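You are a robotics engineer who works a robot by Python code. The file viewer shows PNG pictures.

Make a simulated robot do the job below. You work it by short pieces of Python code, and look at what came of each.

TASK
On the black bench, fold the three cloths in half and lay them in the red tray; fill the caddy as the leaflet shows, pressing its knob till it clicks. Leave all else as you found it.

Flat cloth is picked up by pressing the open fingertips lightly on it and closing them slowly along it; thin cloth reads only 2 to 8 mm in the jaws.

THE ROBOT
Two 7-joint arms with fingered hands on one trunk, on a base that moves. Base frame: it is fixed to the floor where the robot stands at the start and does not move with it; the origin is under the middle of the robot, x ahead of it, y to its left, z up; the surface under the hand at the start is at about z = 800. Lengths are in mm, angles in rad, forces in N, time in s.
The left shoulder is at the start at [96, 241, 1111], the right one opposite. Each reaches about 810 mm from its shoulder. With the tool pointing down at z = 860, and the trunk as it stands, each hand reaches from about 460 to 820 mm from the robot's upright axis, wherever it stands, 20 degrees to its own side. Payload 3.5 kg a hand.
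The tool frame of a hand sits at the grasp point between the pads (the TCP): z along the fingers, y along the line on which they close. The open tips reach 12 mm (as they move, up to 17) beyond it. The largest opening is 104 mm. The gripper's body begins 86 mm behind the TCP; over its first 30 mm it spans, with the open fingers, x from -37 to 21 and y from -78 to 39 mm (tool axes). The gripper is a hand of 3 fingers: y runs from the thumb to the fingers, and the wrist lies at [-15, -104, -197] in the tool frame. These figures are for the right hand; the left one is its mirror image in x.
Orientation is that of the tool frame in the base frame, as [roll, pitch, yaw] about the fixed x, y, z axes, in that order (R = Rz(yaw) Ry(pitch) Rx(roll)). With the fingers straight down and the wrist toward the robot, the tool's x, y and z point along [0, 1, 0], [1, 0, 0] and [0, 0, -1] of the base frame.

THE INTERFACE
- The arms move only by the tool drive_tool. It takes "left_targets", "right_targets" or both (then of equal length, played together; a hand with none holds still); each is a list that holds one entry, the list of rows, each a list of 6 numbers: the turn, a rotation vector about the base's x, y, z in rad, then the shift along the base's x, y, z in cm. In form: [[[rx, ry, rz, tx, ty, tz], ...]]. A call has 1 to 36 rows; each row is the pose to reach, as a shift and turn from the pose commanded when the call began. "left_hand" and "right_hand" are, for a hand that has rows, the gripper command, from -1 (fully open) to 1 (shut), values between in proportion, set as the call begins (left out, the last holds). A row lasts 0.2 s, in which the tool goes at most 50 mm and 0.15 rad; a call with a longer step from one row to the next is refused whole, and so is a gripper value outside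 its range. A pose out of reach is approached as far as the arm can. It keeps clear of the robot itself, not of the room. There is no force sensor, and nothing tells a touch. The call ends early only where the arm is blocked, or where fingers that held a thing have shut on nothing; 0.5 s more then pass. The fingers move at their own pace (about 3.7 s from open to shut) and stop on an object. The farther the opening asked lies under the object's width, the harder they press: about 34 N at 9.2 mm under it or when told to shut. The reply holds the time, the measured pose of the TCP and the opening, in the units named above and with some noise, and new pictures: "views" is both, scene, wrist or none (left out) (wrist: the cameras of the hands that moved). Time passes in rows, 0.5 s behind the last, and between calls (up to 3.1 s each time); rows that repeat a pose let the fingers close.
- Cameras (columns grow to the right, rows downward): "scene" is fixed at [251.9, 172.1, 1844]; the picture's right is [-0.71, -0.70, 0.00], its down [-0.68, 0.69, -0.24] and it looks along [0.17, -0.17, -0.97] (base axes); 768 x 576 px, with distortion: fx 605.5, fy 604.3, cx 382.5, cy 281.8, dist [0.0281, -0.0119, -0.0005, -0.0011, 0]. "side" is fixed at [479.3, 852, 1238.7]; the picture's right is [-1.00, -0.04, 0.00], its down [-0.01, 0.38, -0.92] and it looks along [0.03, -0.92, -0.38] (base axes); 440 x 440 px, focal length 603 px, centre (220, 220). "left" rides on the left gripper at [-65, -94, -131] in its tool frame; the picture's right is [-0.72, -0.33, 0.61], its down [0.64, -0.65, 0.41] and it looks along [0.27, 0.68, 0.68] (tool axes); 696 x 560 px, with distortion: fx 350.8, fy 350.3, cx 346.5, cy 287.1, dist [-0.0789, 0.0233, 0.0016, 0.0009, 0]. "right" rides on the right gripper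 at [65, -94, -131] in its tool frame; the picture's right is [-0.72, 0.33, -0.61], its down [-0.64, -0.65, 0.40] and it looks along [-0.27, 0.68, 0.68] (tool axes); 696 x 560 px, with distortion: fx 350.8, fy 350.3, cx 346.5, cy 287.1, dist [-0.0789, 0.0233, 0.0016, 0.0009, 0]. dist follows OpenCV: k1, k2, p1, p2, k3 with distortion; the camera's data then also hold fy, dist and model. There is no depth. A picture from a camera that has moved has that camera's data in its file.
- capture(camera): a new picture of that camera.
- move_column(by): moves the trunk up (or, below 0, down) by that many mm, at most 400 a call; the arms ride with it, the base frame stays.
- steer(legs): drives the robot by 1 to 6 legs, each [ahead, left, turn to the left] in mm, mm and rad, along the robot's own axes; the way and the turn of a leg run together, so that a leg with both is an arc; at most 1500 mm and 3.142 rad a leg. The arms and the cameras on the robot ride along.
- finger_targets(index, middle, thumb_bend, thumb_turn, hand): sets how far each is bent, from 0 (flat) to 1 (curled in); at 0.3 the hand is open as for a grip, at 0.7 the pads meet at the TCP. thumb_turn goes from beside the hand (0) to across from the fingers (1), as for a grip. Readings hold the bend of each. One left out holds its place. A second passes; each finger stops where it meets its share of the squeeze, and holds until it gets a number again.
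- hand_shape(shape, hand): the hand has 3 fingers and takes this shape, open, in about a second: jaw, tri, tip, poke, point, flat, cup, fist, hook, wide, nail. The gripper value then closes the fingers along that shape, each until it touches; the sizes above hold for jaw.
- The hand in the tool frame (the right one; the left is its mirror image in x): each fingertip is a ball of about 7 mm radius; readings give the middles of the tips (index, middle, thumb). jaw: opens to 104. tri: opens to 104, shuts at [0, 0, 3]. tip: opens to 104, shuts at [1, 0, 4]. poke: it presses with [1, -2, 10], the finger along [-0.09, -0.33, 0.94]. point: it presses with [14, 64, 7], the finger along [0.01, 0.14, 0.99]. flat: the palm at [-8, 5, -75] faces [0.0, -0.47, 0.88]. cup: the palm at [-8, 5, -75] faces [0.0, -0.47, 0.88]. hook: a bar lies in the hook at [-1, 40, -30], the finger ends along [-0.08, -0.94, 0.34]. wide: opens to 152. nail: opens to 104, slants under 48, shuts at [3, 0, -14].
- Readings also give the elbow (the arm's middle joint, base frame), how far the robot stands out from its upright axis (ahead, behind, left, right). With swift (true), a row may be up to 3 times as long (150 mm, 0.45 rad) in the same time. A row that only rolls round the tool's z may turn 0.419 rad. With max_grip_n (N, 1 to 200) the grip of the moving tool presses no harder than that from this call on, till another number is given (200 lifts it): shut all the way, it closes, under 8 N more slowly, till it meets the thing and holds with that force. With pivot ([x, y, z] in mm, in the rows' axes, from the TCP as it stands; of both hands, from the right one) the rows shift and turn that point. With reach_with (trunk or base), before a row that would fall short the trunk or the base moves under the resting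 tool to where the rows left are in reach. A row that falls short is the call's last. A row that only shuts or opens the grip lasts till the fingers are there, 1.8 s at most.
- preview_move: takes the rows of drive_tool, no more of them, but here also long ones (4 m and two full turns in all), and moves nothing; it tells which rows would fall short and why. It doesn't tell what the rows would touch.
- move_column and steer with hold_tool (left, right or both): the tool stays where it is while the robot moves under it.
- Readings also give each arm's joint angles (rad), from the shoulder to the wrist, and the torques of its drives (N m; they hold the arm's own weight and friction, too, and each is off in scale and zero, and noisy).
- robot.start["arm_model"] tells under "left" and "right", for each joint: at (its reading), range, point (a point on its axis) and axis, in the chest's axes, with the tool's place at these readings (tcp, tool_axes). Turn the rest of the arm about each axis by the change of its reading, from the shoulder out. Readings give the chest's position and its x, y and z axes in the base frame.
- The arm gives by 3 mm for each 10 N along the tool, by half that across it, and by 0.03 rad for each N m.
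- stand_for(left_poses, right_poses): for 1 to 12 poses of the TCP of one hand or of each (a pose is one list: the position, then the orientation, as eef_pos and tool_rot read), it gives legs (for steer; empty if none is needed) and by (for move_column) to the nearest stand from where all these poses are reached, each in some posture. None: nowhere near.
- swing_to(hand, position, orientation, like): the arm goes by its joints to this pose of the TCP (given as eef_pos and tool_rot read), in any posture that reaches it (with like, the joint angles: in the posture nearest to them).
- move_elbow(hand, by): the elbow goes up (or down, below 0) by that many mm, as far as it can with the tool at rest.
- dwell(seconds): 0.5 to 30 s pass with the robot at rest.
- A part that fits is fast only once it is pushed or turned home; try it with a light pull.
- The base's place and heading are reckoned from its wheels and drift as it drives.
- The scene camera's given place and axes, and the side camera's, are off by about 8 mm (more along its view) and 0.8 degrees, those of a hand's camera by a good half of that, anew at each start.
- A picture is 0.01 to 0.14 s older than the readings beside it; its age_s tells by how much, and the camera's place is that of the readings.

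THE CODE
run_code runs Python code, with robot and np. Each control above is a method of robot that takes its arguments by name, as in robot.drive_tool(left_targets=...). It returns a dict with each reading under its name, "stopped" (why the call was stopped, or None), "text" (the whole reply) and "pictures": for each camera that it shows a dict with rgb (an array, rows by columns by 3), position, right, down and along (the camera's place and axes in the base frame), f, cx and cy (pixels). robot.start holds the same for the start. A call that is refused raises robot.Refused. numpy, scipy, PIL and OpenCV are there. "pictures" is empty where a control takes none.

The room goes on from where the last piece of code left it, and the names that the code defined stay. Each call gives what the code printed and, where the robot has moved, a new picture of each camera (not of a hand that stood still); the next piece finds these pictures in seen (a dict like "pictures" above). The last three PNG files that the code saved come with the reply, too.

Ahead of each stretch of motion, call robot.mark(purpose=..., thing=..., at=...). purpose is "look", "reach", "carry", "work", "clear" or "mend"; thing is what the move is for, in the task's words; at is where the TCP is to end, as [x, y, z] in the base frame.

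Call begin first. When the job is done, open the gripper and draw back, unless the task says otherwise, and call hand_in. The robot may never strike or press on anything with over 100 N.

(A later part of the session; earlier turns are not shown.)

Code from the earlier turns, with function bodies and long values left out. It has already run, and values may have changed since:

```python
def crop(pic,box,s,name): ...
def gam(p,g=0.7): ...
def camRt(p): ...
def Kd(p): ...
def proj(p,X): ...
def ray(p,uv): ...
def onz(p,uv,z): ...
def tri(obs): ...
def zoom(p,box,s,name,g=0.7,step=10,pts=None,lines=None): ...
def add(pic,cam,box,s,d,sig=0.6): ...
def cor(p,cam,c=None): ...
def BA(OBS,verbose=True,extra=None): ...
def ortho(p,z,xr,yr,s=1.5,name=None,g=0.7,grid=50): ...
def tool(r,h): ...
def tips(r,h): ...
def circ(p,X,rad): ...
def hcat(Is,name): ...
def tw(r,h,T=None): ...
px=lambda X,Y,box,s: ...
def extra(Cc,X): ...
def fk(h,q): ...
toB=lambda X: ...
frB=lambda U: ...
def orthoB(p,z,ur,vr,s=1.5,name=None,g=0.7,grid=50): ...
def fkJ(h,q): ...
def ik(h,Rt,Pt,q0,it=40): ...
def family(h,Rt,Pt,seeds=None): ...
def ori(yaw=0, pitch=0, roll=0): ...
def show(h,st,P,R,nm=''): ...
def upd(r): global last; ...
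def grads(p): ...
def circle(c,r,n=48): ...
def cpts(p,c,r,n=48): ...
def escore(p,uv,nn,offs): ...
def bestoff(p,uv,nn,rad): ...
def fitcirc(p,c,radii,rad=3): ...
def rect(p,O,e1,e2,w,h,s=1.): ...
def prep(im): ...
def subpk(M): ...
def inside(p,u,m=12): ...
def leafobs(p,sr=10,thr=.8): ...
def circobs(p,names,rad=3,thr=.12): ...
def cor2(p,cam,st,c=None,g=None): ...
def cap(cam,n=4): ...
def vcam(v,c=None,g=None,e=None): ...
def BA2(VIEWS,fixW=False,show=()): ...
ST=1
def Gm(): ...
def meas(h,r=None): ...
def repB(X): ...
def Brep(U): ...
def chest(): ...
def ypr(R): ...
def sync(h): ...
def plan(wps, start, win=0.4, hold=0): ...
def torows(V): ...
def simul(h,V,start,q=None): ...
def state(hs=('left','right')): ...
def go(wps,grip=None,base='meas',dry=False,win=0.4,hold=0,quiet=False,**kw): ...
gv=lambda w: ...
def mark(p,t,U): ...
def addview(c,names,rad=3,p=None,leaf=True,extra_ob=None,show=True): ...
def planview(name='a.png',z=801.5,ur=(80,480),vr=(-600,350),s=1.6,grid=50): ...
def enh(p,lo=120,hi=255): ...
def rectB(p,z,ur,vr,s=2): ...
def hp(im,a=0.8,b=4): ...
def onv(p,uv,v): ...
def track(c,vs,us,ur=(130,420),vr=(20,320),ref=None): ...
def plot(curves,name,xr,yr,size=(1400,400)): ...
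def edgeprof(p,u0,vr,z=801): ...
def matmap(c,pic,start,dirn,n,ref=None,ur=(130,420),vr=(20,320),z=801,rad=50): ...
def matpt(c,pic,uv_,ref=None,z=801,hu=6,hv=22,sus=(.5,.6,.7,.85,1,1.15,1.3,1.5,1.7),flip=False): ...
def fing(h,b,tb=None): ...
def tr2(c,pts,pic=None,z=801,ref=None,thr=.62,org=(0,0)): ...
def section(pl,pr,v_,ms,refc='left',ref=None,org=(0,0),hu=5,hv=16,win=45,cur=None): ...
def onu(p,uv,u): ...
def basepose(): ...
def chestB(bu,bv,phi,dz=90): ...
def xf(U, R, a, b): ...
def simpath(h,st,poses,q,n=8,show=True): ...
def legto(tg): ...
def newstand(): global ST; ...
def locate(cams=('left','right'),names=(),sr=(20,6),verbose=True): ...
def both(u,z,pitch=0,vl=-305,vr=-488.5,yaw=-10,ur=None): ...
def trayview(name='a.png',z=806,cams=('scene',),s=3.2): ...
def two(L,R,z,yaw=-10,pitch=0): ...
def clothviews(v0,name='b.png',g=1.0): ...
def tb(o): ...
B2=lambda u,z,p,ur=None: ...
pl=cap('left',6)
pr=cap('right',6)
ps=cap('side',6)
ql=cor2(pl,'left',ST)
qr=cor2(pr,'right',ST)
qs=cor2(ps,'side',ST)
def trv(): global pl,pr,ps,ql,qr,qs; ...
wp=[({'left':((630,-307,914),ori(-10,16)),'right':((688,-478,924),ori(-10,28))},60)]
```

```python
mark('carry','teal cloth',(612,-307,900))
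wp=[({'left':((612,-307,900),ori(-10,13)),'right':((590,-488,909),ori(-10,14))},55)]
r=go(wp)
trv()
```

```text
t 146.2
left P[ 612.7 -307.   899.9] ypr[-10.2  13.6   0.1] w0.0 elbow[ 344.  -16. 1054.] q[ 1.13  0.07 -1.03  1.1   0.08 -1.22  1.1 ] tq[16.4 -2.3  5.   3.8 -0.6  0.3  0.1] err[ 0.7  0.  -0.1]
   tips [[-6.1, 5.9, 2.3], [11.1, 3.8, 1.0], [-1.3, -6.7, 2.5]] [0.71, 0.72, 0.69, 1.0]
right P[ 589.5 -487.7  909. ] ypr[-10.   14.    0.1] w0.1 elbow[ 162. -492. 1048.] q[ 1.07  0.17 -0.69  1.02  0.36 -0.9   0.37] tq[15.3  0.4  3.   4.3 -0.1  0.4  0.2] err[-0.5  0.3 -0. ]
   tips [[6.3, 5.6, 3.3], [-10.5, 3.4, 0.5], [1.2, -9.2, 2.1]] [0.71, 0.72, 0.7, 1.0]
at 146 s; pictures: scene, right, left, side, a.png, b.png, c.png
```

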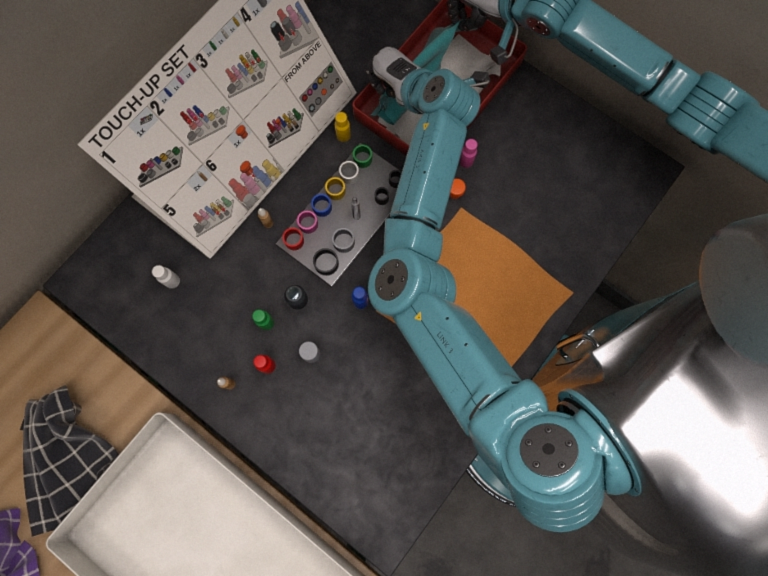

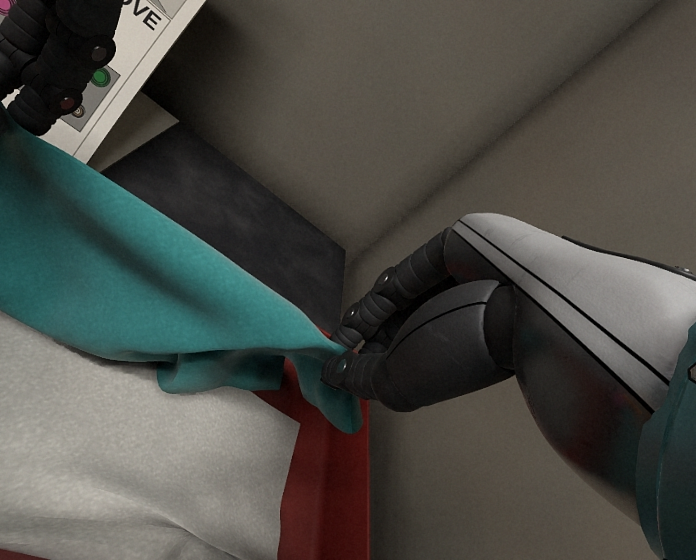

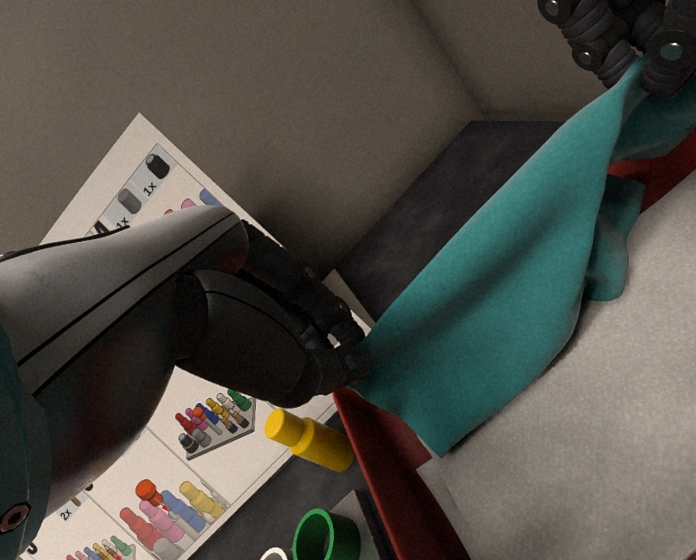

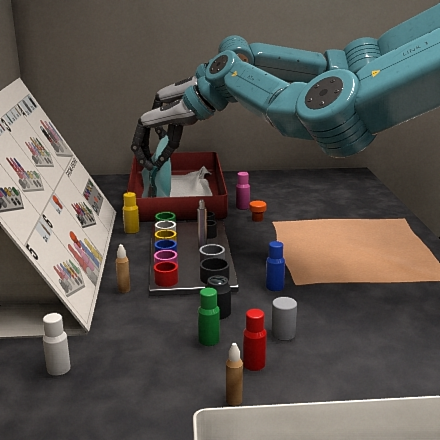

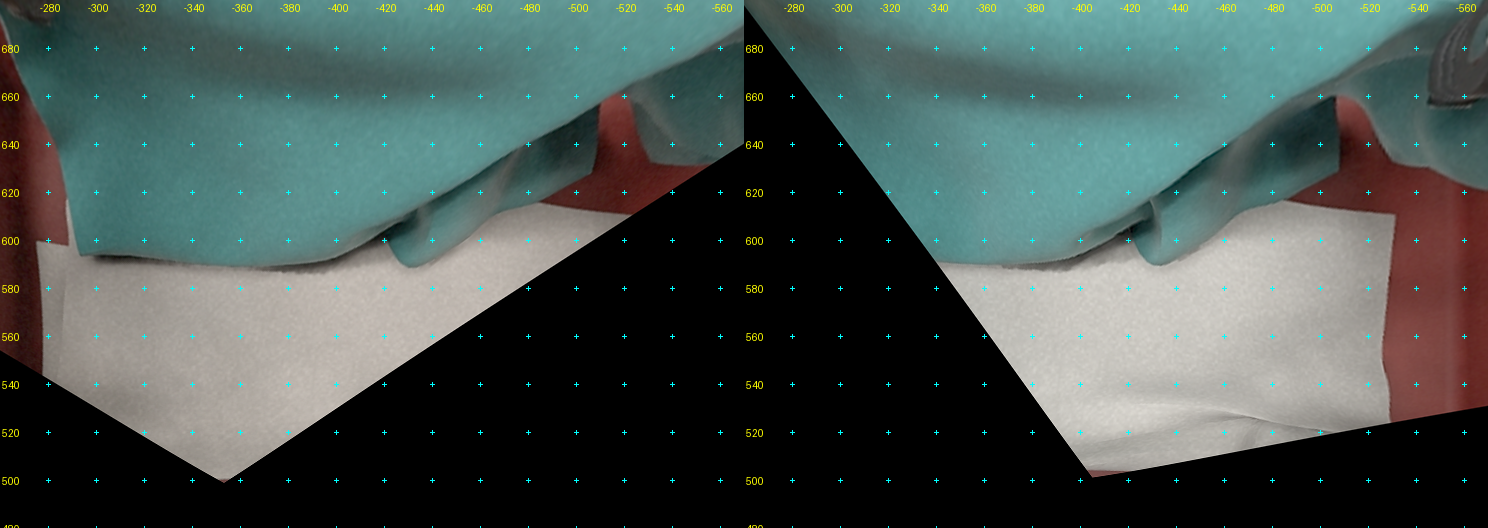

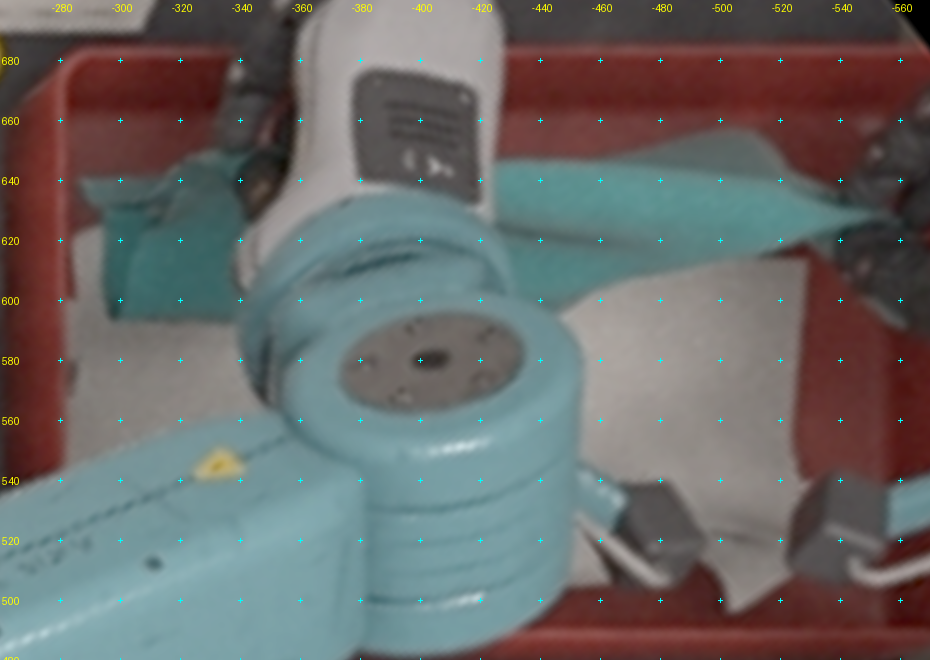

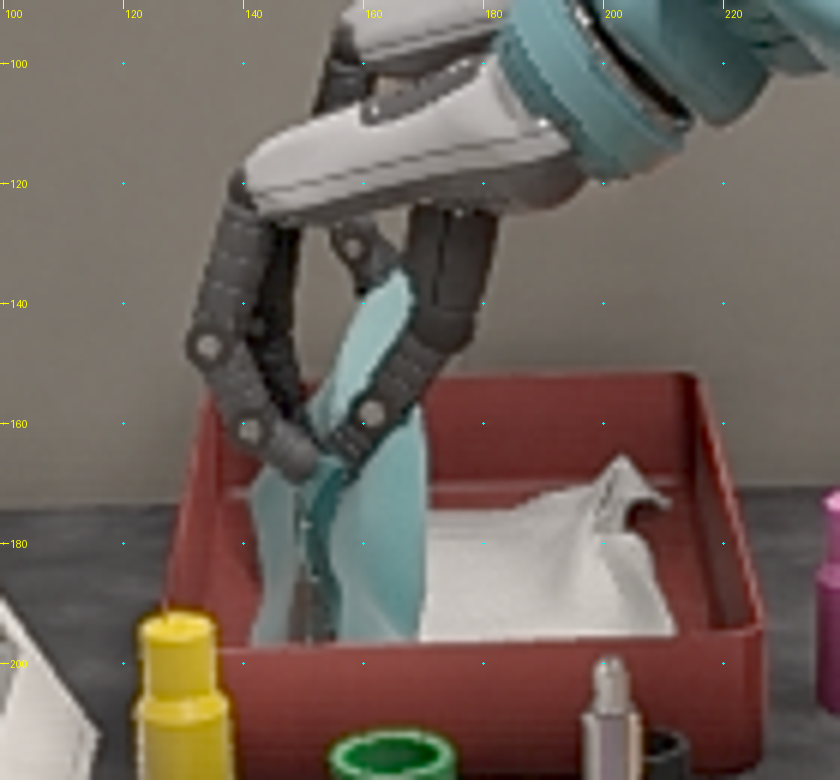

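```python
mark('work','teal cloth',(552,-481,918))
r=upd(robot.move_elbow(hand='right',by=-24))
wp=[({'right':((552,-480,918),ori(-10,12))},50)]
r=go(wp)
trv()
```

```text
t 148.8
right P[ 552.2 -480.3  917.8] ypr[-10.2  11.9   0.3] w0.1 elbow[ 140. -488. 1016.] q[ 0.94  0.17 -0.53  1.28  0.27 -1.11  0.31] tq[14.6  0.5  2.9  5.4 -0.2  0.3  0.2] err[ 0.2 -0.3 -0.2]
   tips [[6.3, 5.6, 3.3], [-10.5, 3.4, 0.5], [1.2, -9.2, 2.1]] [0.71, 0.72, 0.7, 1.0]
at 149 s; pictures: scene, right, side, a.png, b.png, c.png
```

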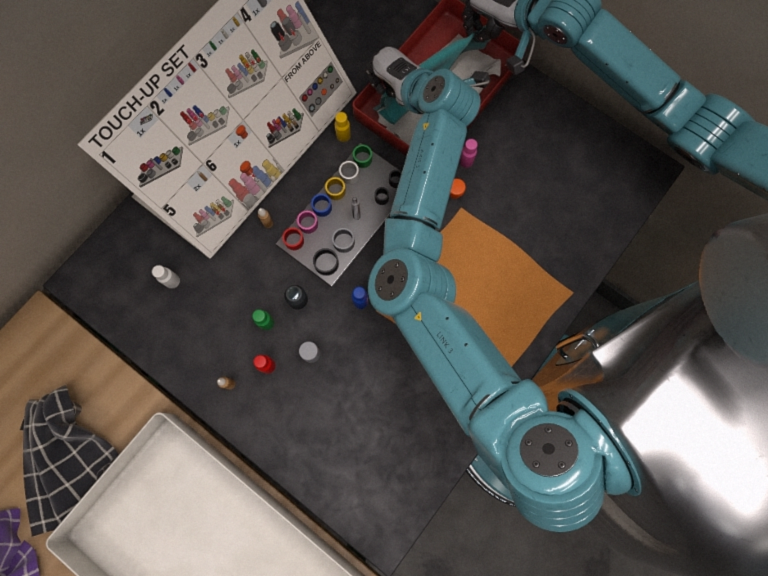

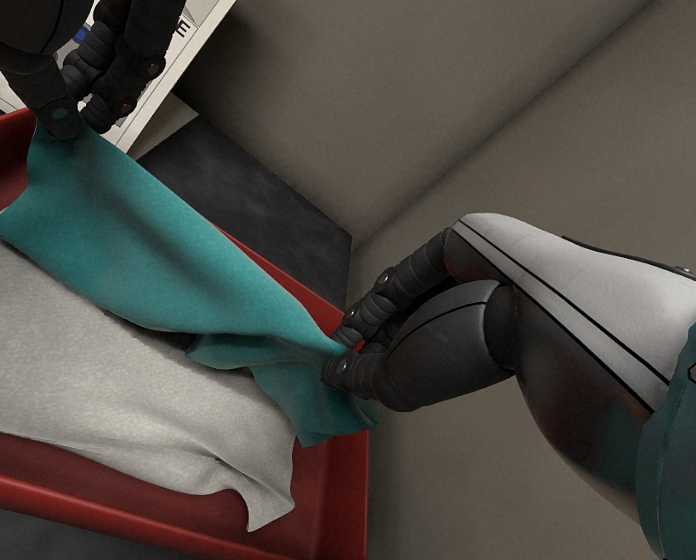

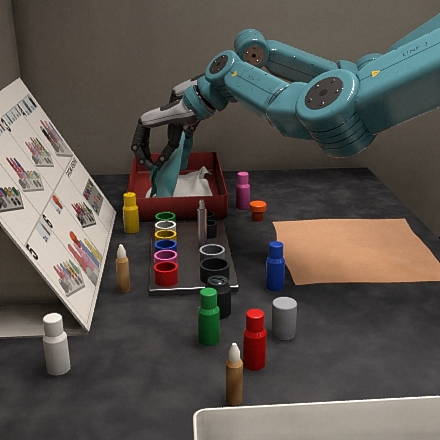

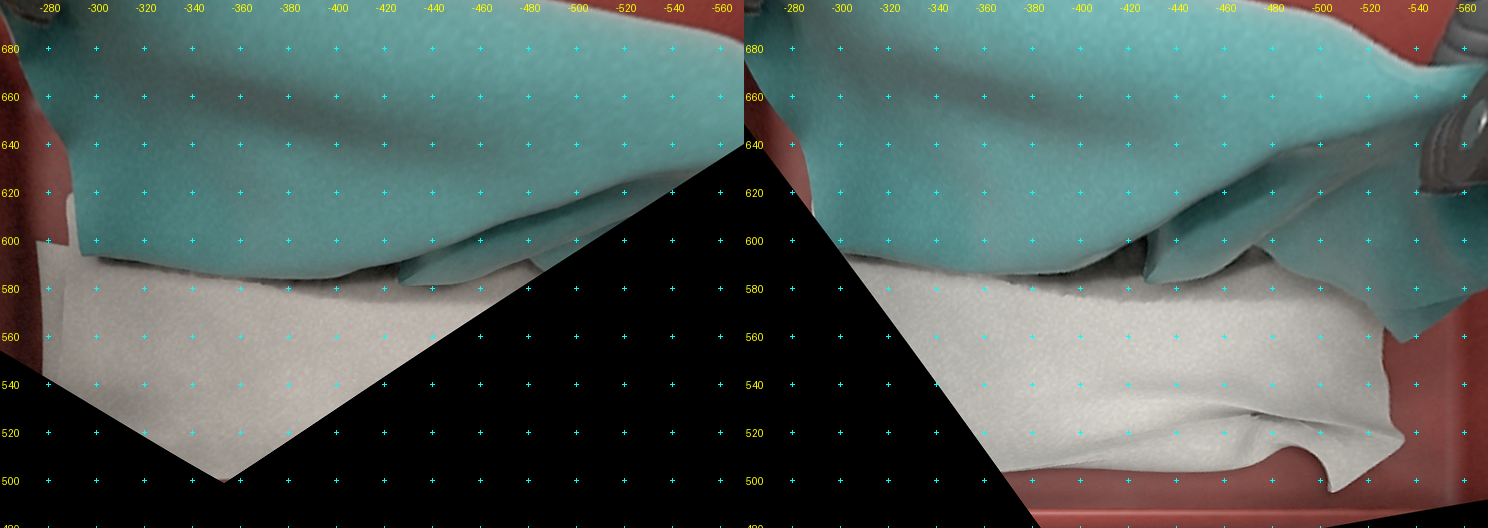

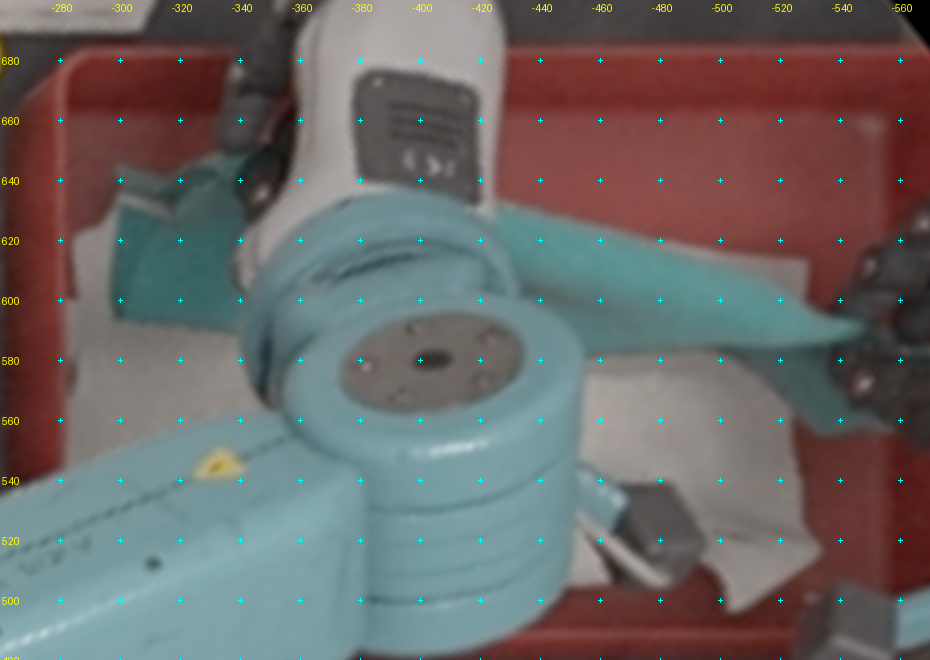

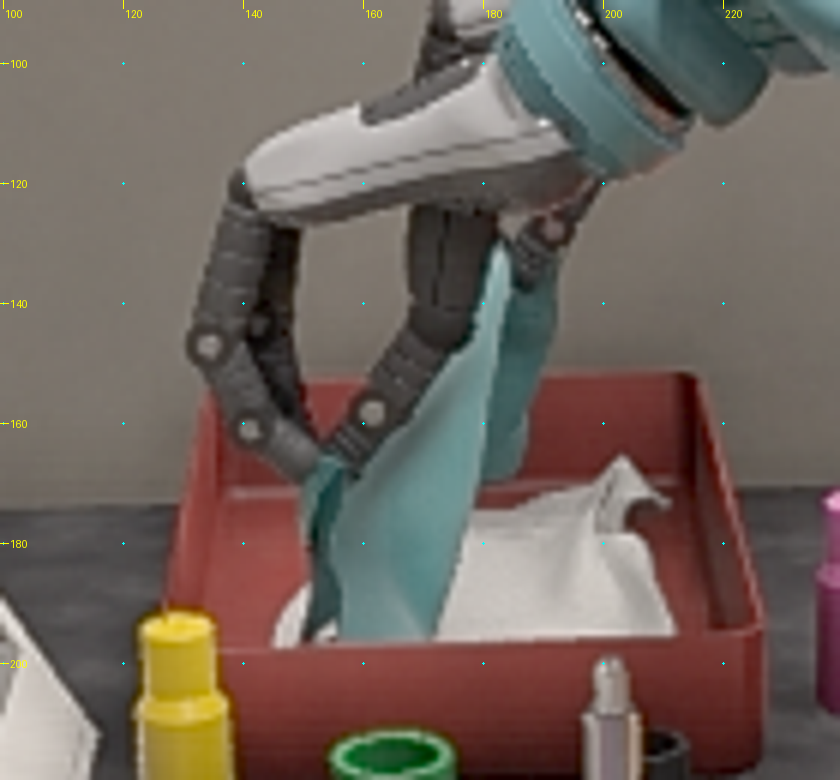

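```python
zoom(pr,(120,260,420,480),3.6,'a.png',g=.45,step=20); zoom(pl,(480,60,696,360),3.2,'b.png',g=.45,step=20)
zoom(cap('scene',6),(380,0,530,130),7,'c.png',g=.6,step=20);
```

```text
at 149 s; pictures: a.png, b.png, c.png
```

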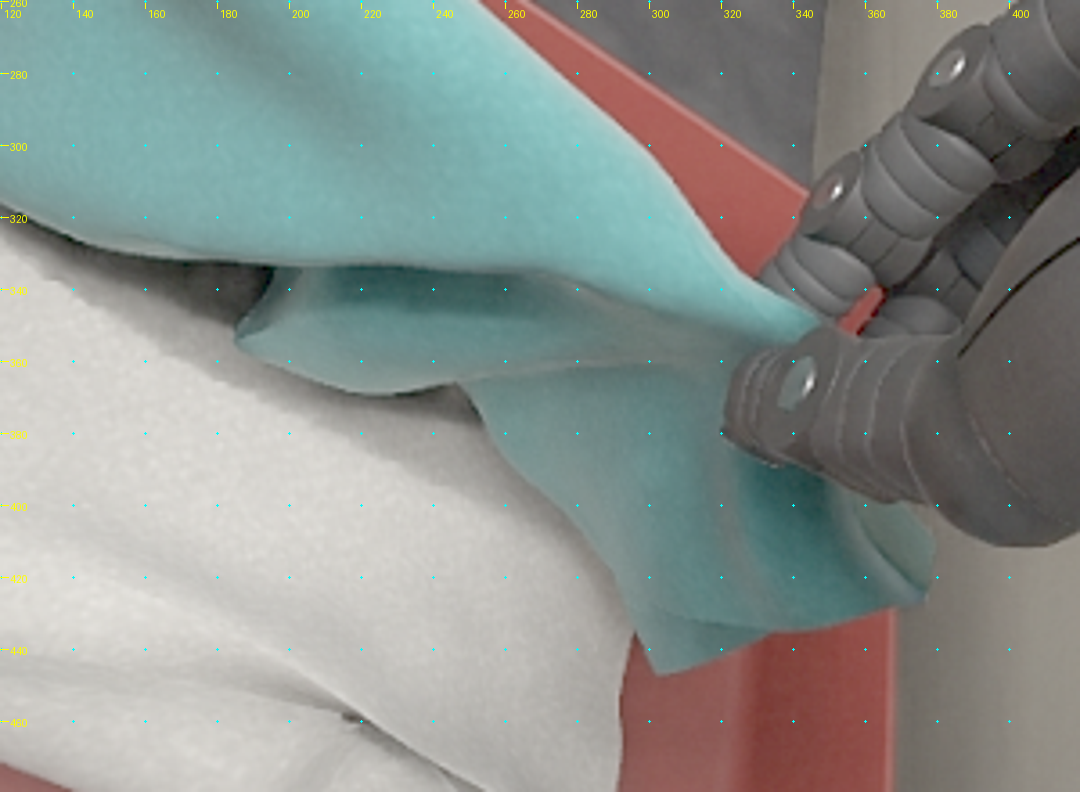

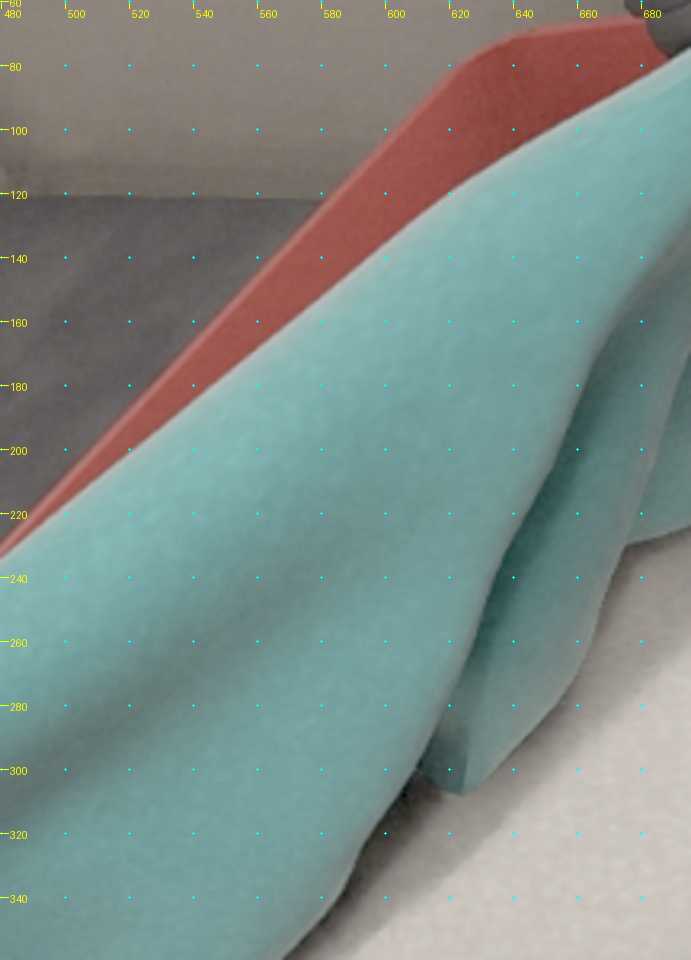

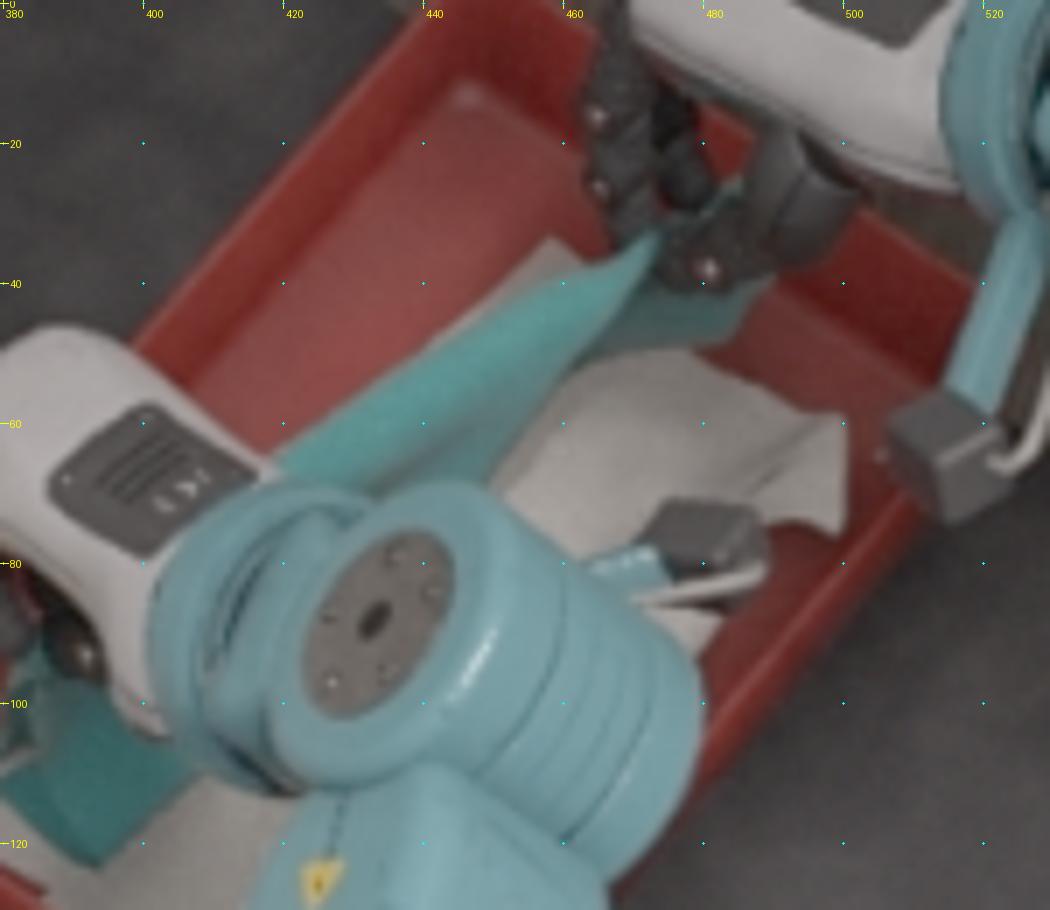

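```python
mark('work','teal cloth',(600,-488,908))
wp=[({'right':((582,-486,915),ori(-10,13))},50),({'right':((602,-488,907),ori(-10,14))},50)]
r=go(wp,base='cmd')
trv(); zoom(pr,(100,260,420,520),3.2,'c.png',g=.45,step=20);
```

```text
t 150.7
right P[ 602.1 -488.8  907.1] ypr[-10.3  13.8  -0. ] w0.1 elbow[ 174. -473. 1053.] q[ 1.09  0.09 -0.59  0.9   0.31 -0.87  0.28] tq[16.  -0.6  2.5  5.  -0.   0.6  0.1] err[ 0.1 -0.8  0.1]
   tips [[6.3, 5.6, 3.3], [-10.5, 3.4, 0.5], [1.2, -9.2, 2.1]] [0.71, 0.72, 0.7, 1.0]
at 151 s; pictures: scene, right, side, a.png, b.png, c.png
```

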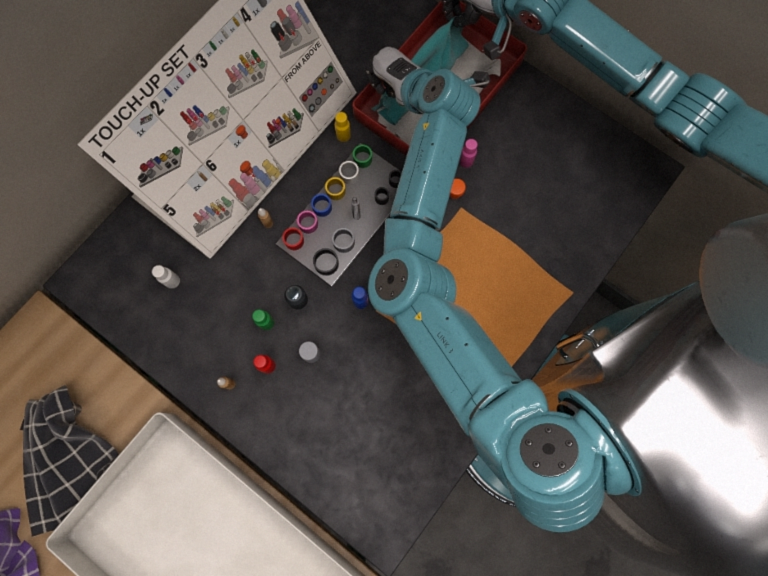

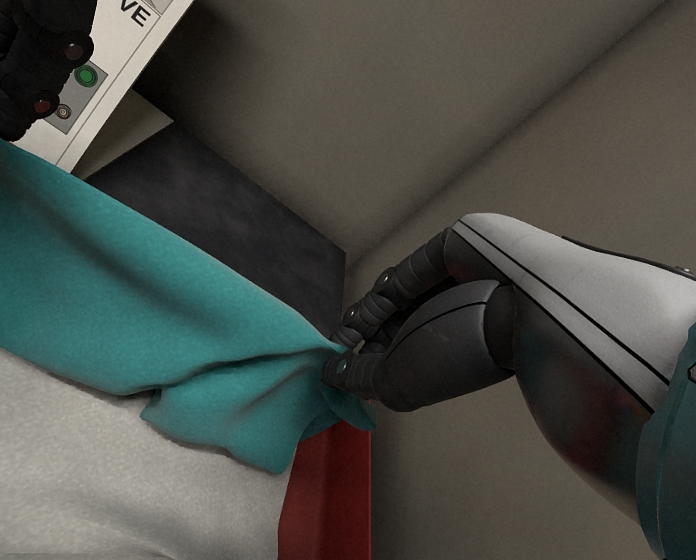

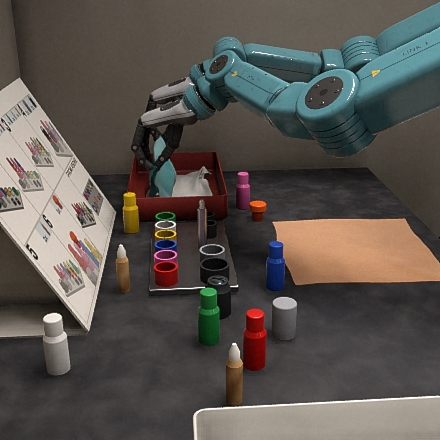

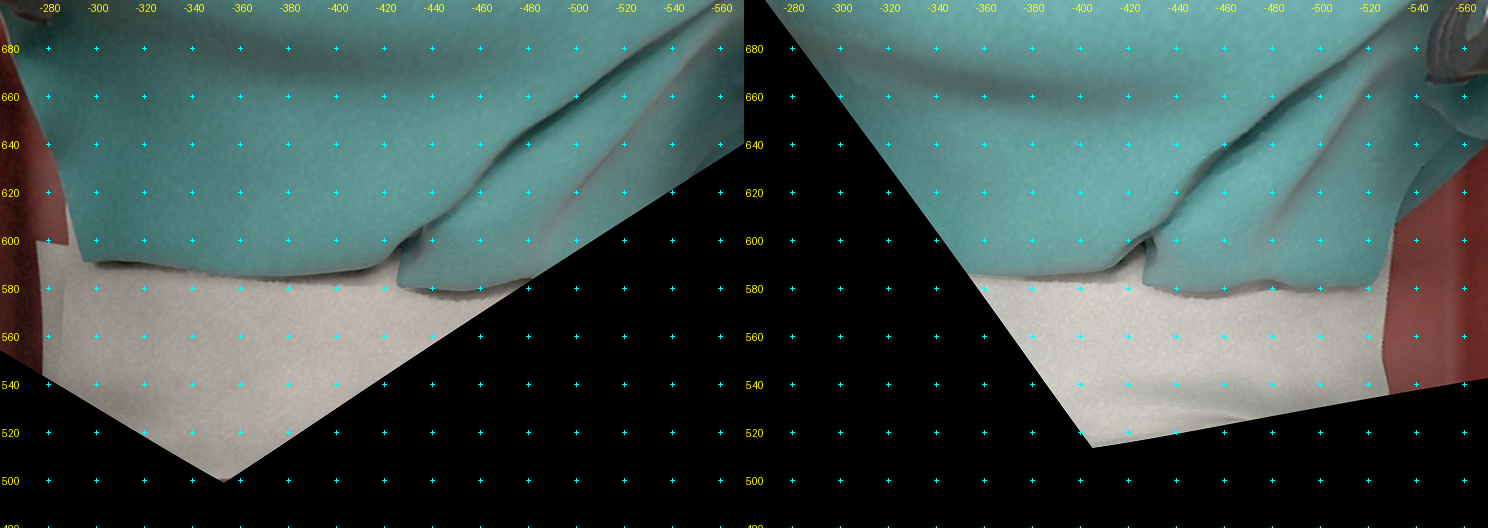

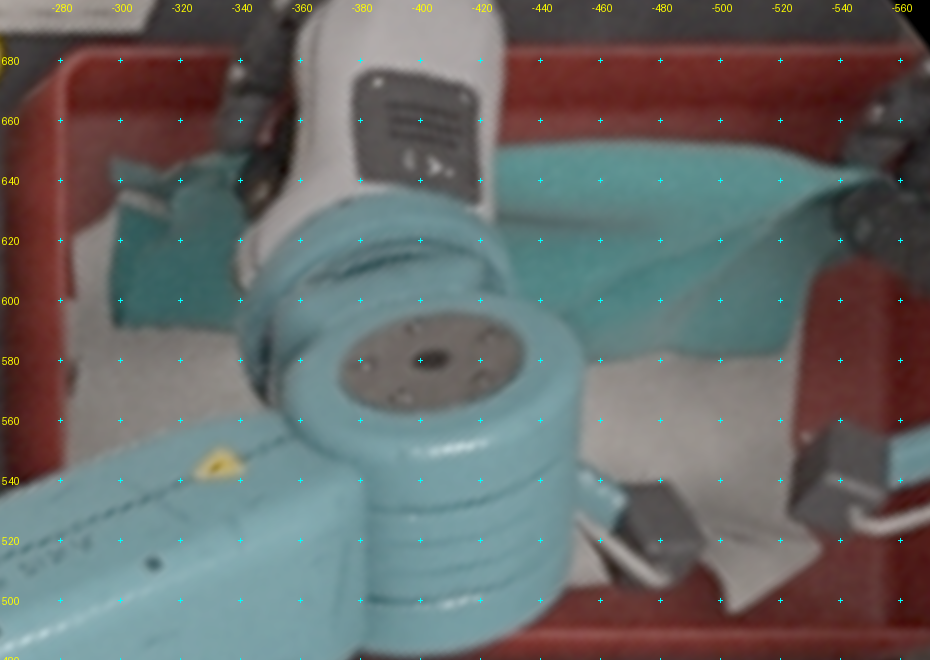

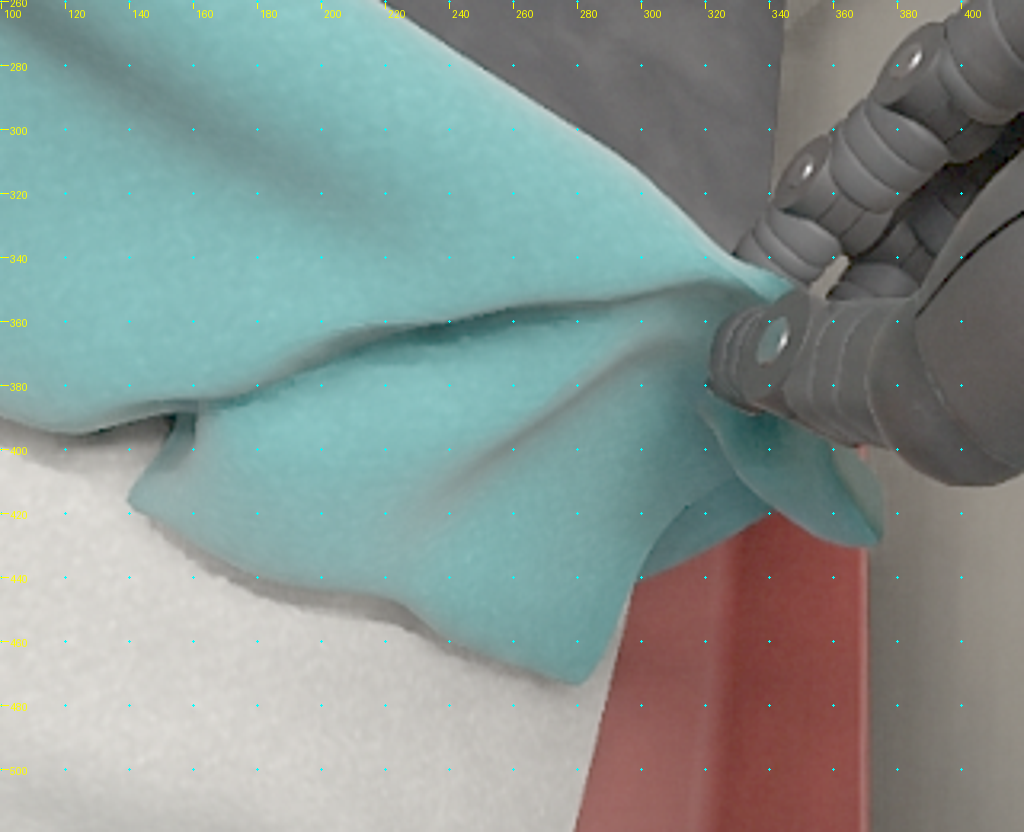

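```python
mark('carry','teal cloth',(538,-307,831))
r=upd(robot.move_elbow(hand='right',by=-14))
def lr(ul,zl,ur,zr,pl_,pr_=None,vl=-307,vr=-488.5): return {'left':((ul,vl,zl),ori(-10,pl_)),'right':((ur,vr,zr),ori(-10,pl_ if pr_ is None else pr_))}
wp=[(lr(580,866,568,872,7),60),(lr(541,831,522,835,0,-2),50)]
r=go(wp)
trv()
```

```text
t 154.3
left P[ 541.1 -307.1  831.2] ypr[-9.9 -0.4 -0.1] w0.0 elbow[ 324.  -21. 1026.] q[ 1.02  0.02 -1.    1.12  0.18 -1.34  1.08] tq[14.9 -3.2  4.1  4.3 -0.5  0.3  0.2] err[ 0.1 -0.1  0.2]
   tips [[-6.1, 5.9, 2.3], [11.1, 3.8, 1.0], [-1.0, -8.0, 2.0]] [0.71, 0.72, 0.69, 1.0]
right P[ 522.1 -488.   835.1] ypr[-9.9 -1.8  0.2] w0.1 elbow[ 146. -458. 1006.] q[ 0.9   0.06 -0.35  1.06  0.22 -1.16  0.11] tq[14.6 -0.2  1.8  5.5 -0.   0.2  0.2] err[0.1 0.5 0.1]
   tips [[6.3, 5.6, 3.3], [-10.5, 3.4, 0.5], [1.2, -9.2, 2.1]] [0.71, 0.72, 0.7, 1.0]
at 155 s; pictures: scene, right, left, side, a.png, b.png, c.png
```

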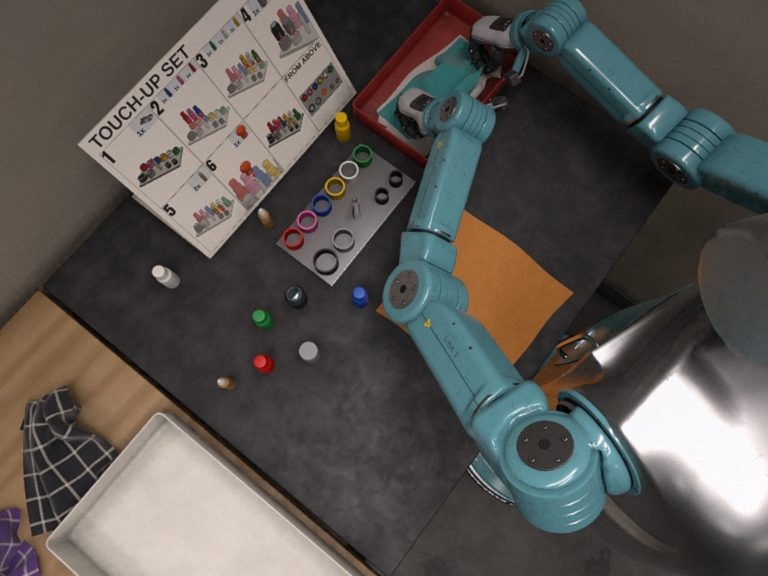

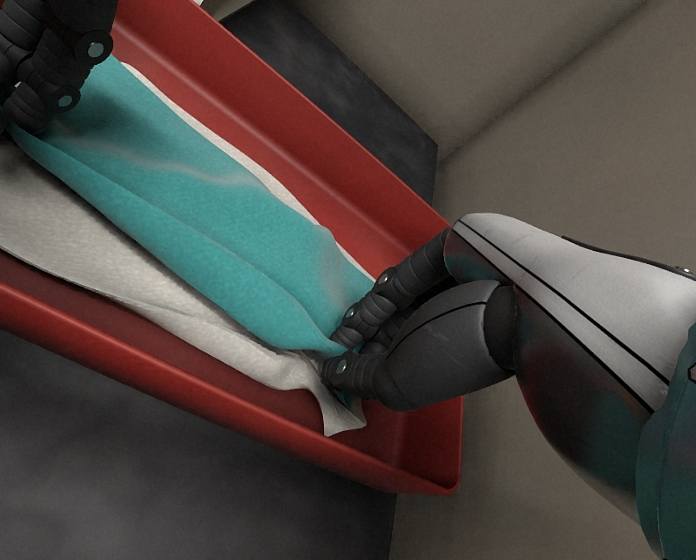

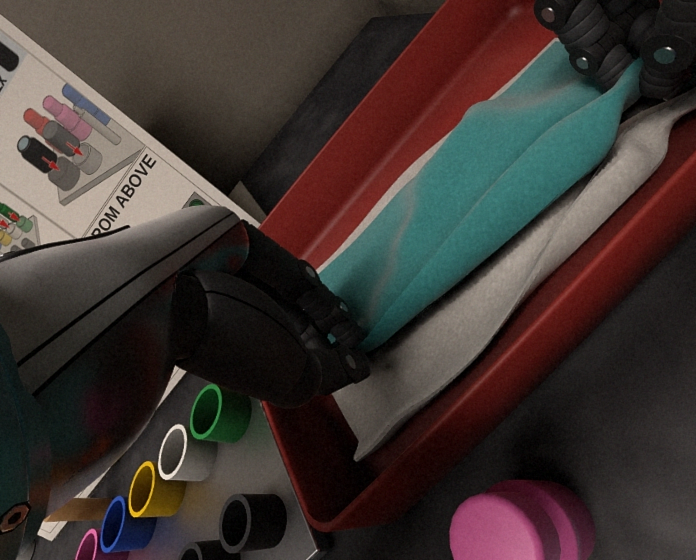

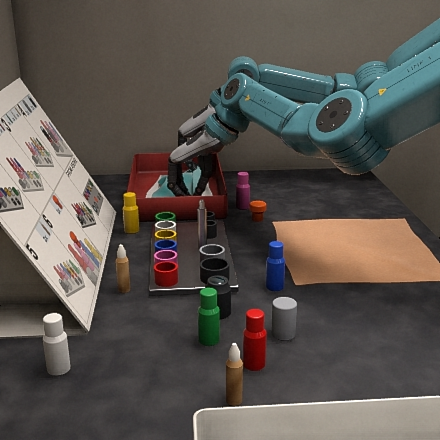

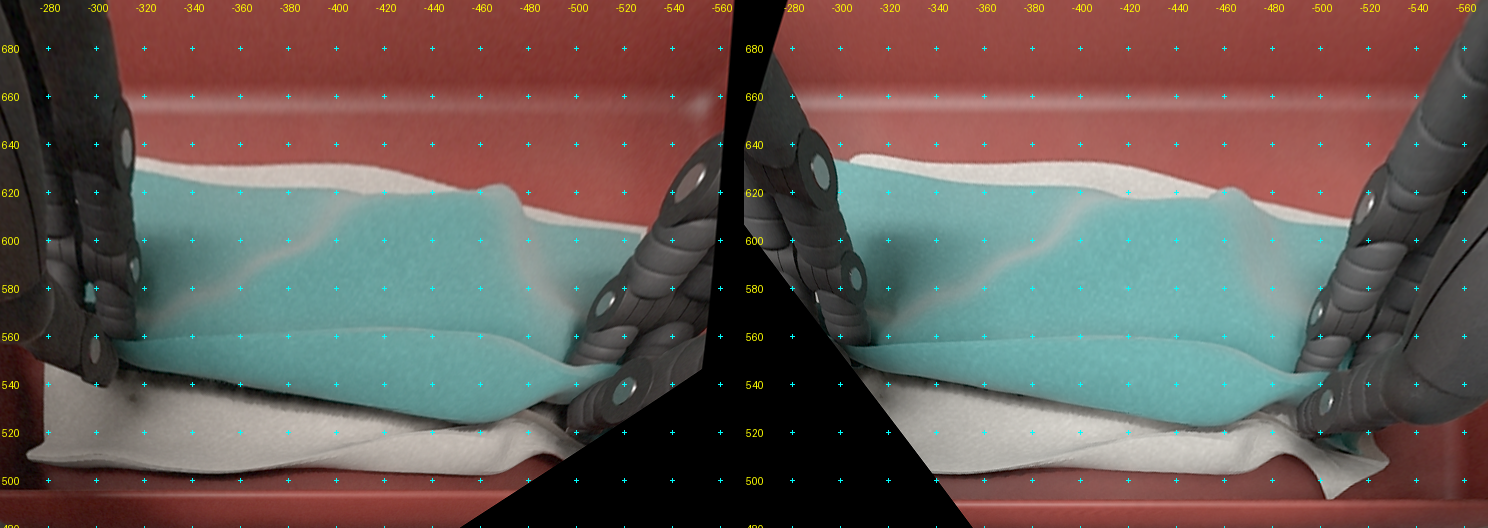

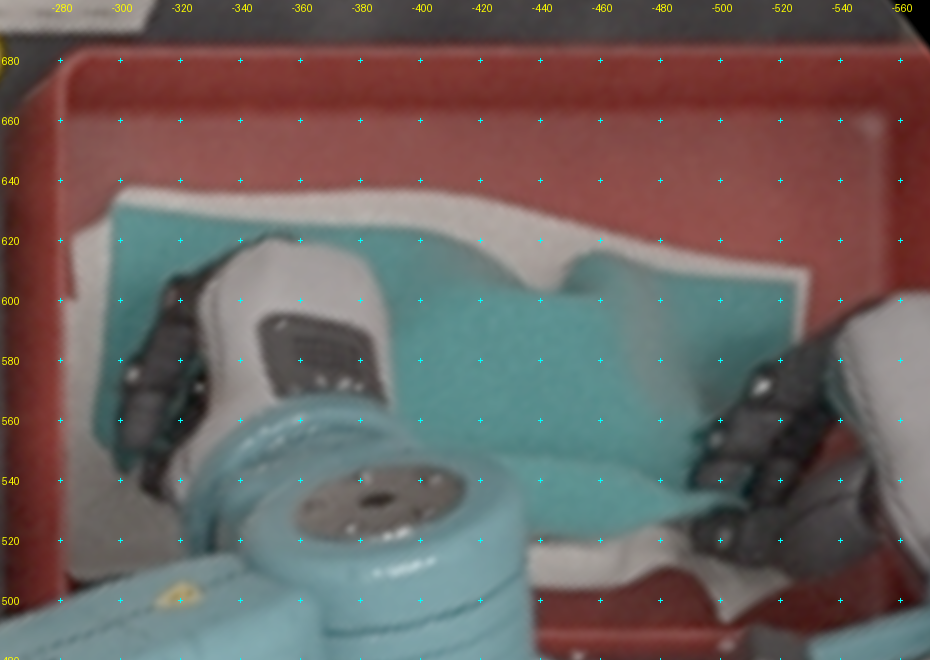

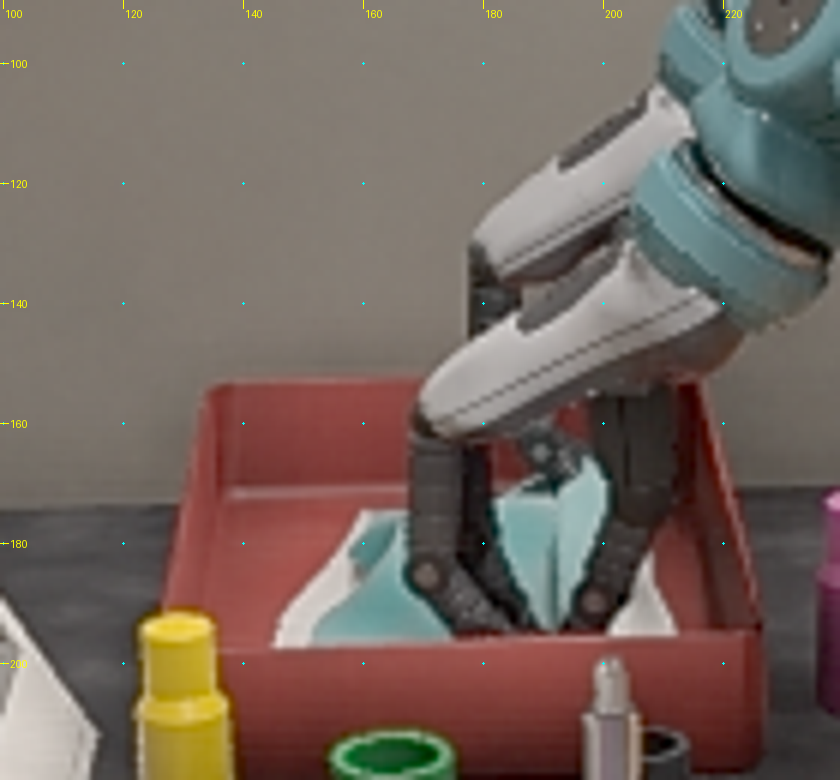

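```python
zoom(pr,(0,40,420,460),2.6,'a.png',g=.6,step=20); zoom(pl,(300,20,696,420),2.6,'b.png',g=.5,step=20)
zoom(cap('scene',10),(370,20,520,150),7,'c.png',g=.7,step=20);
```

```text
at 158 s; pictures: a.png, b.png, c.png
```

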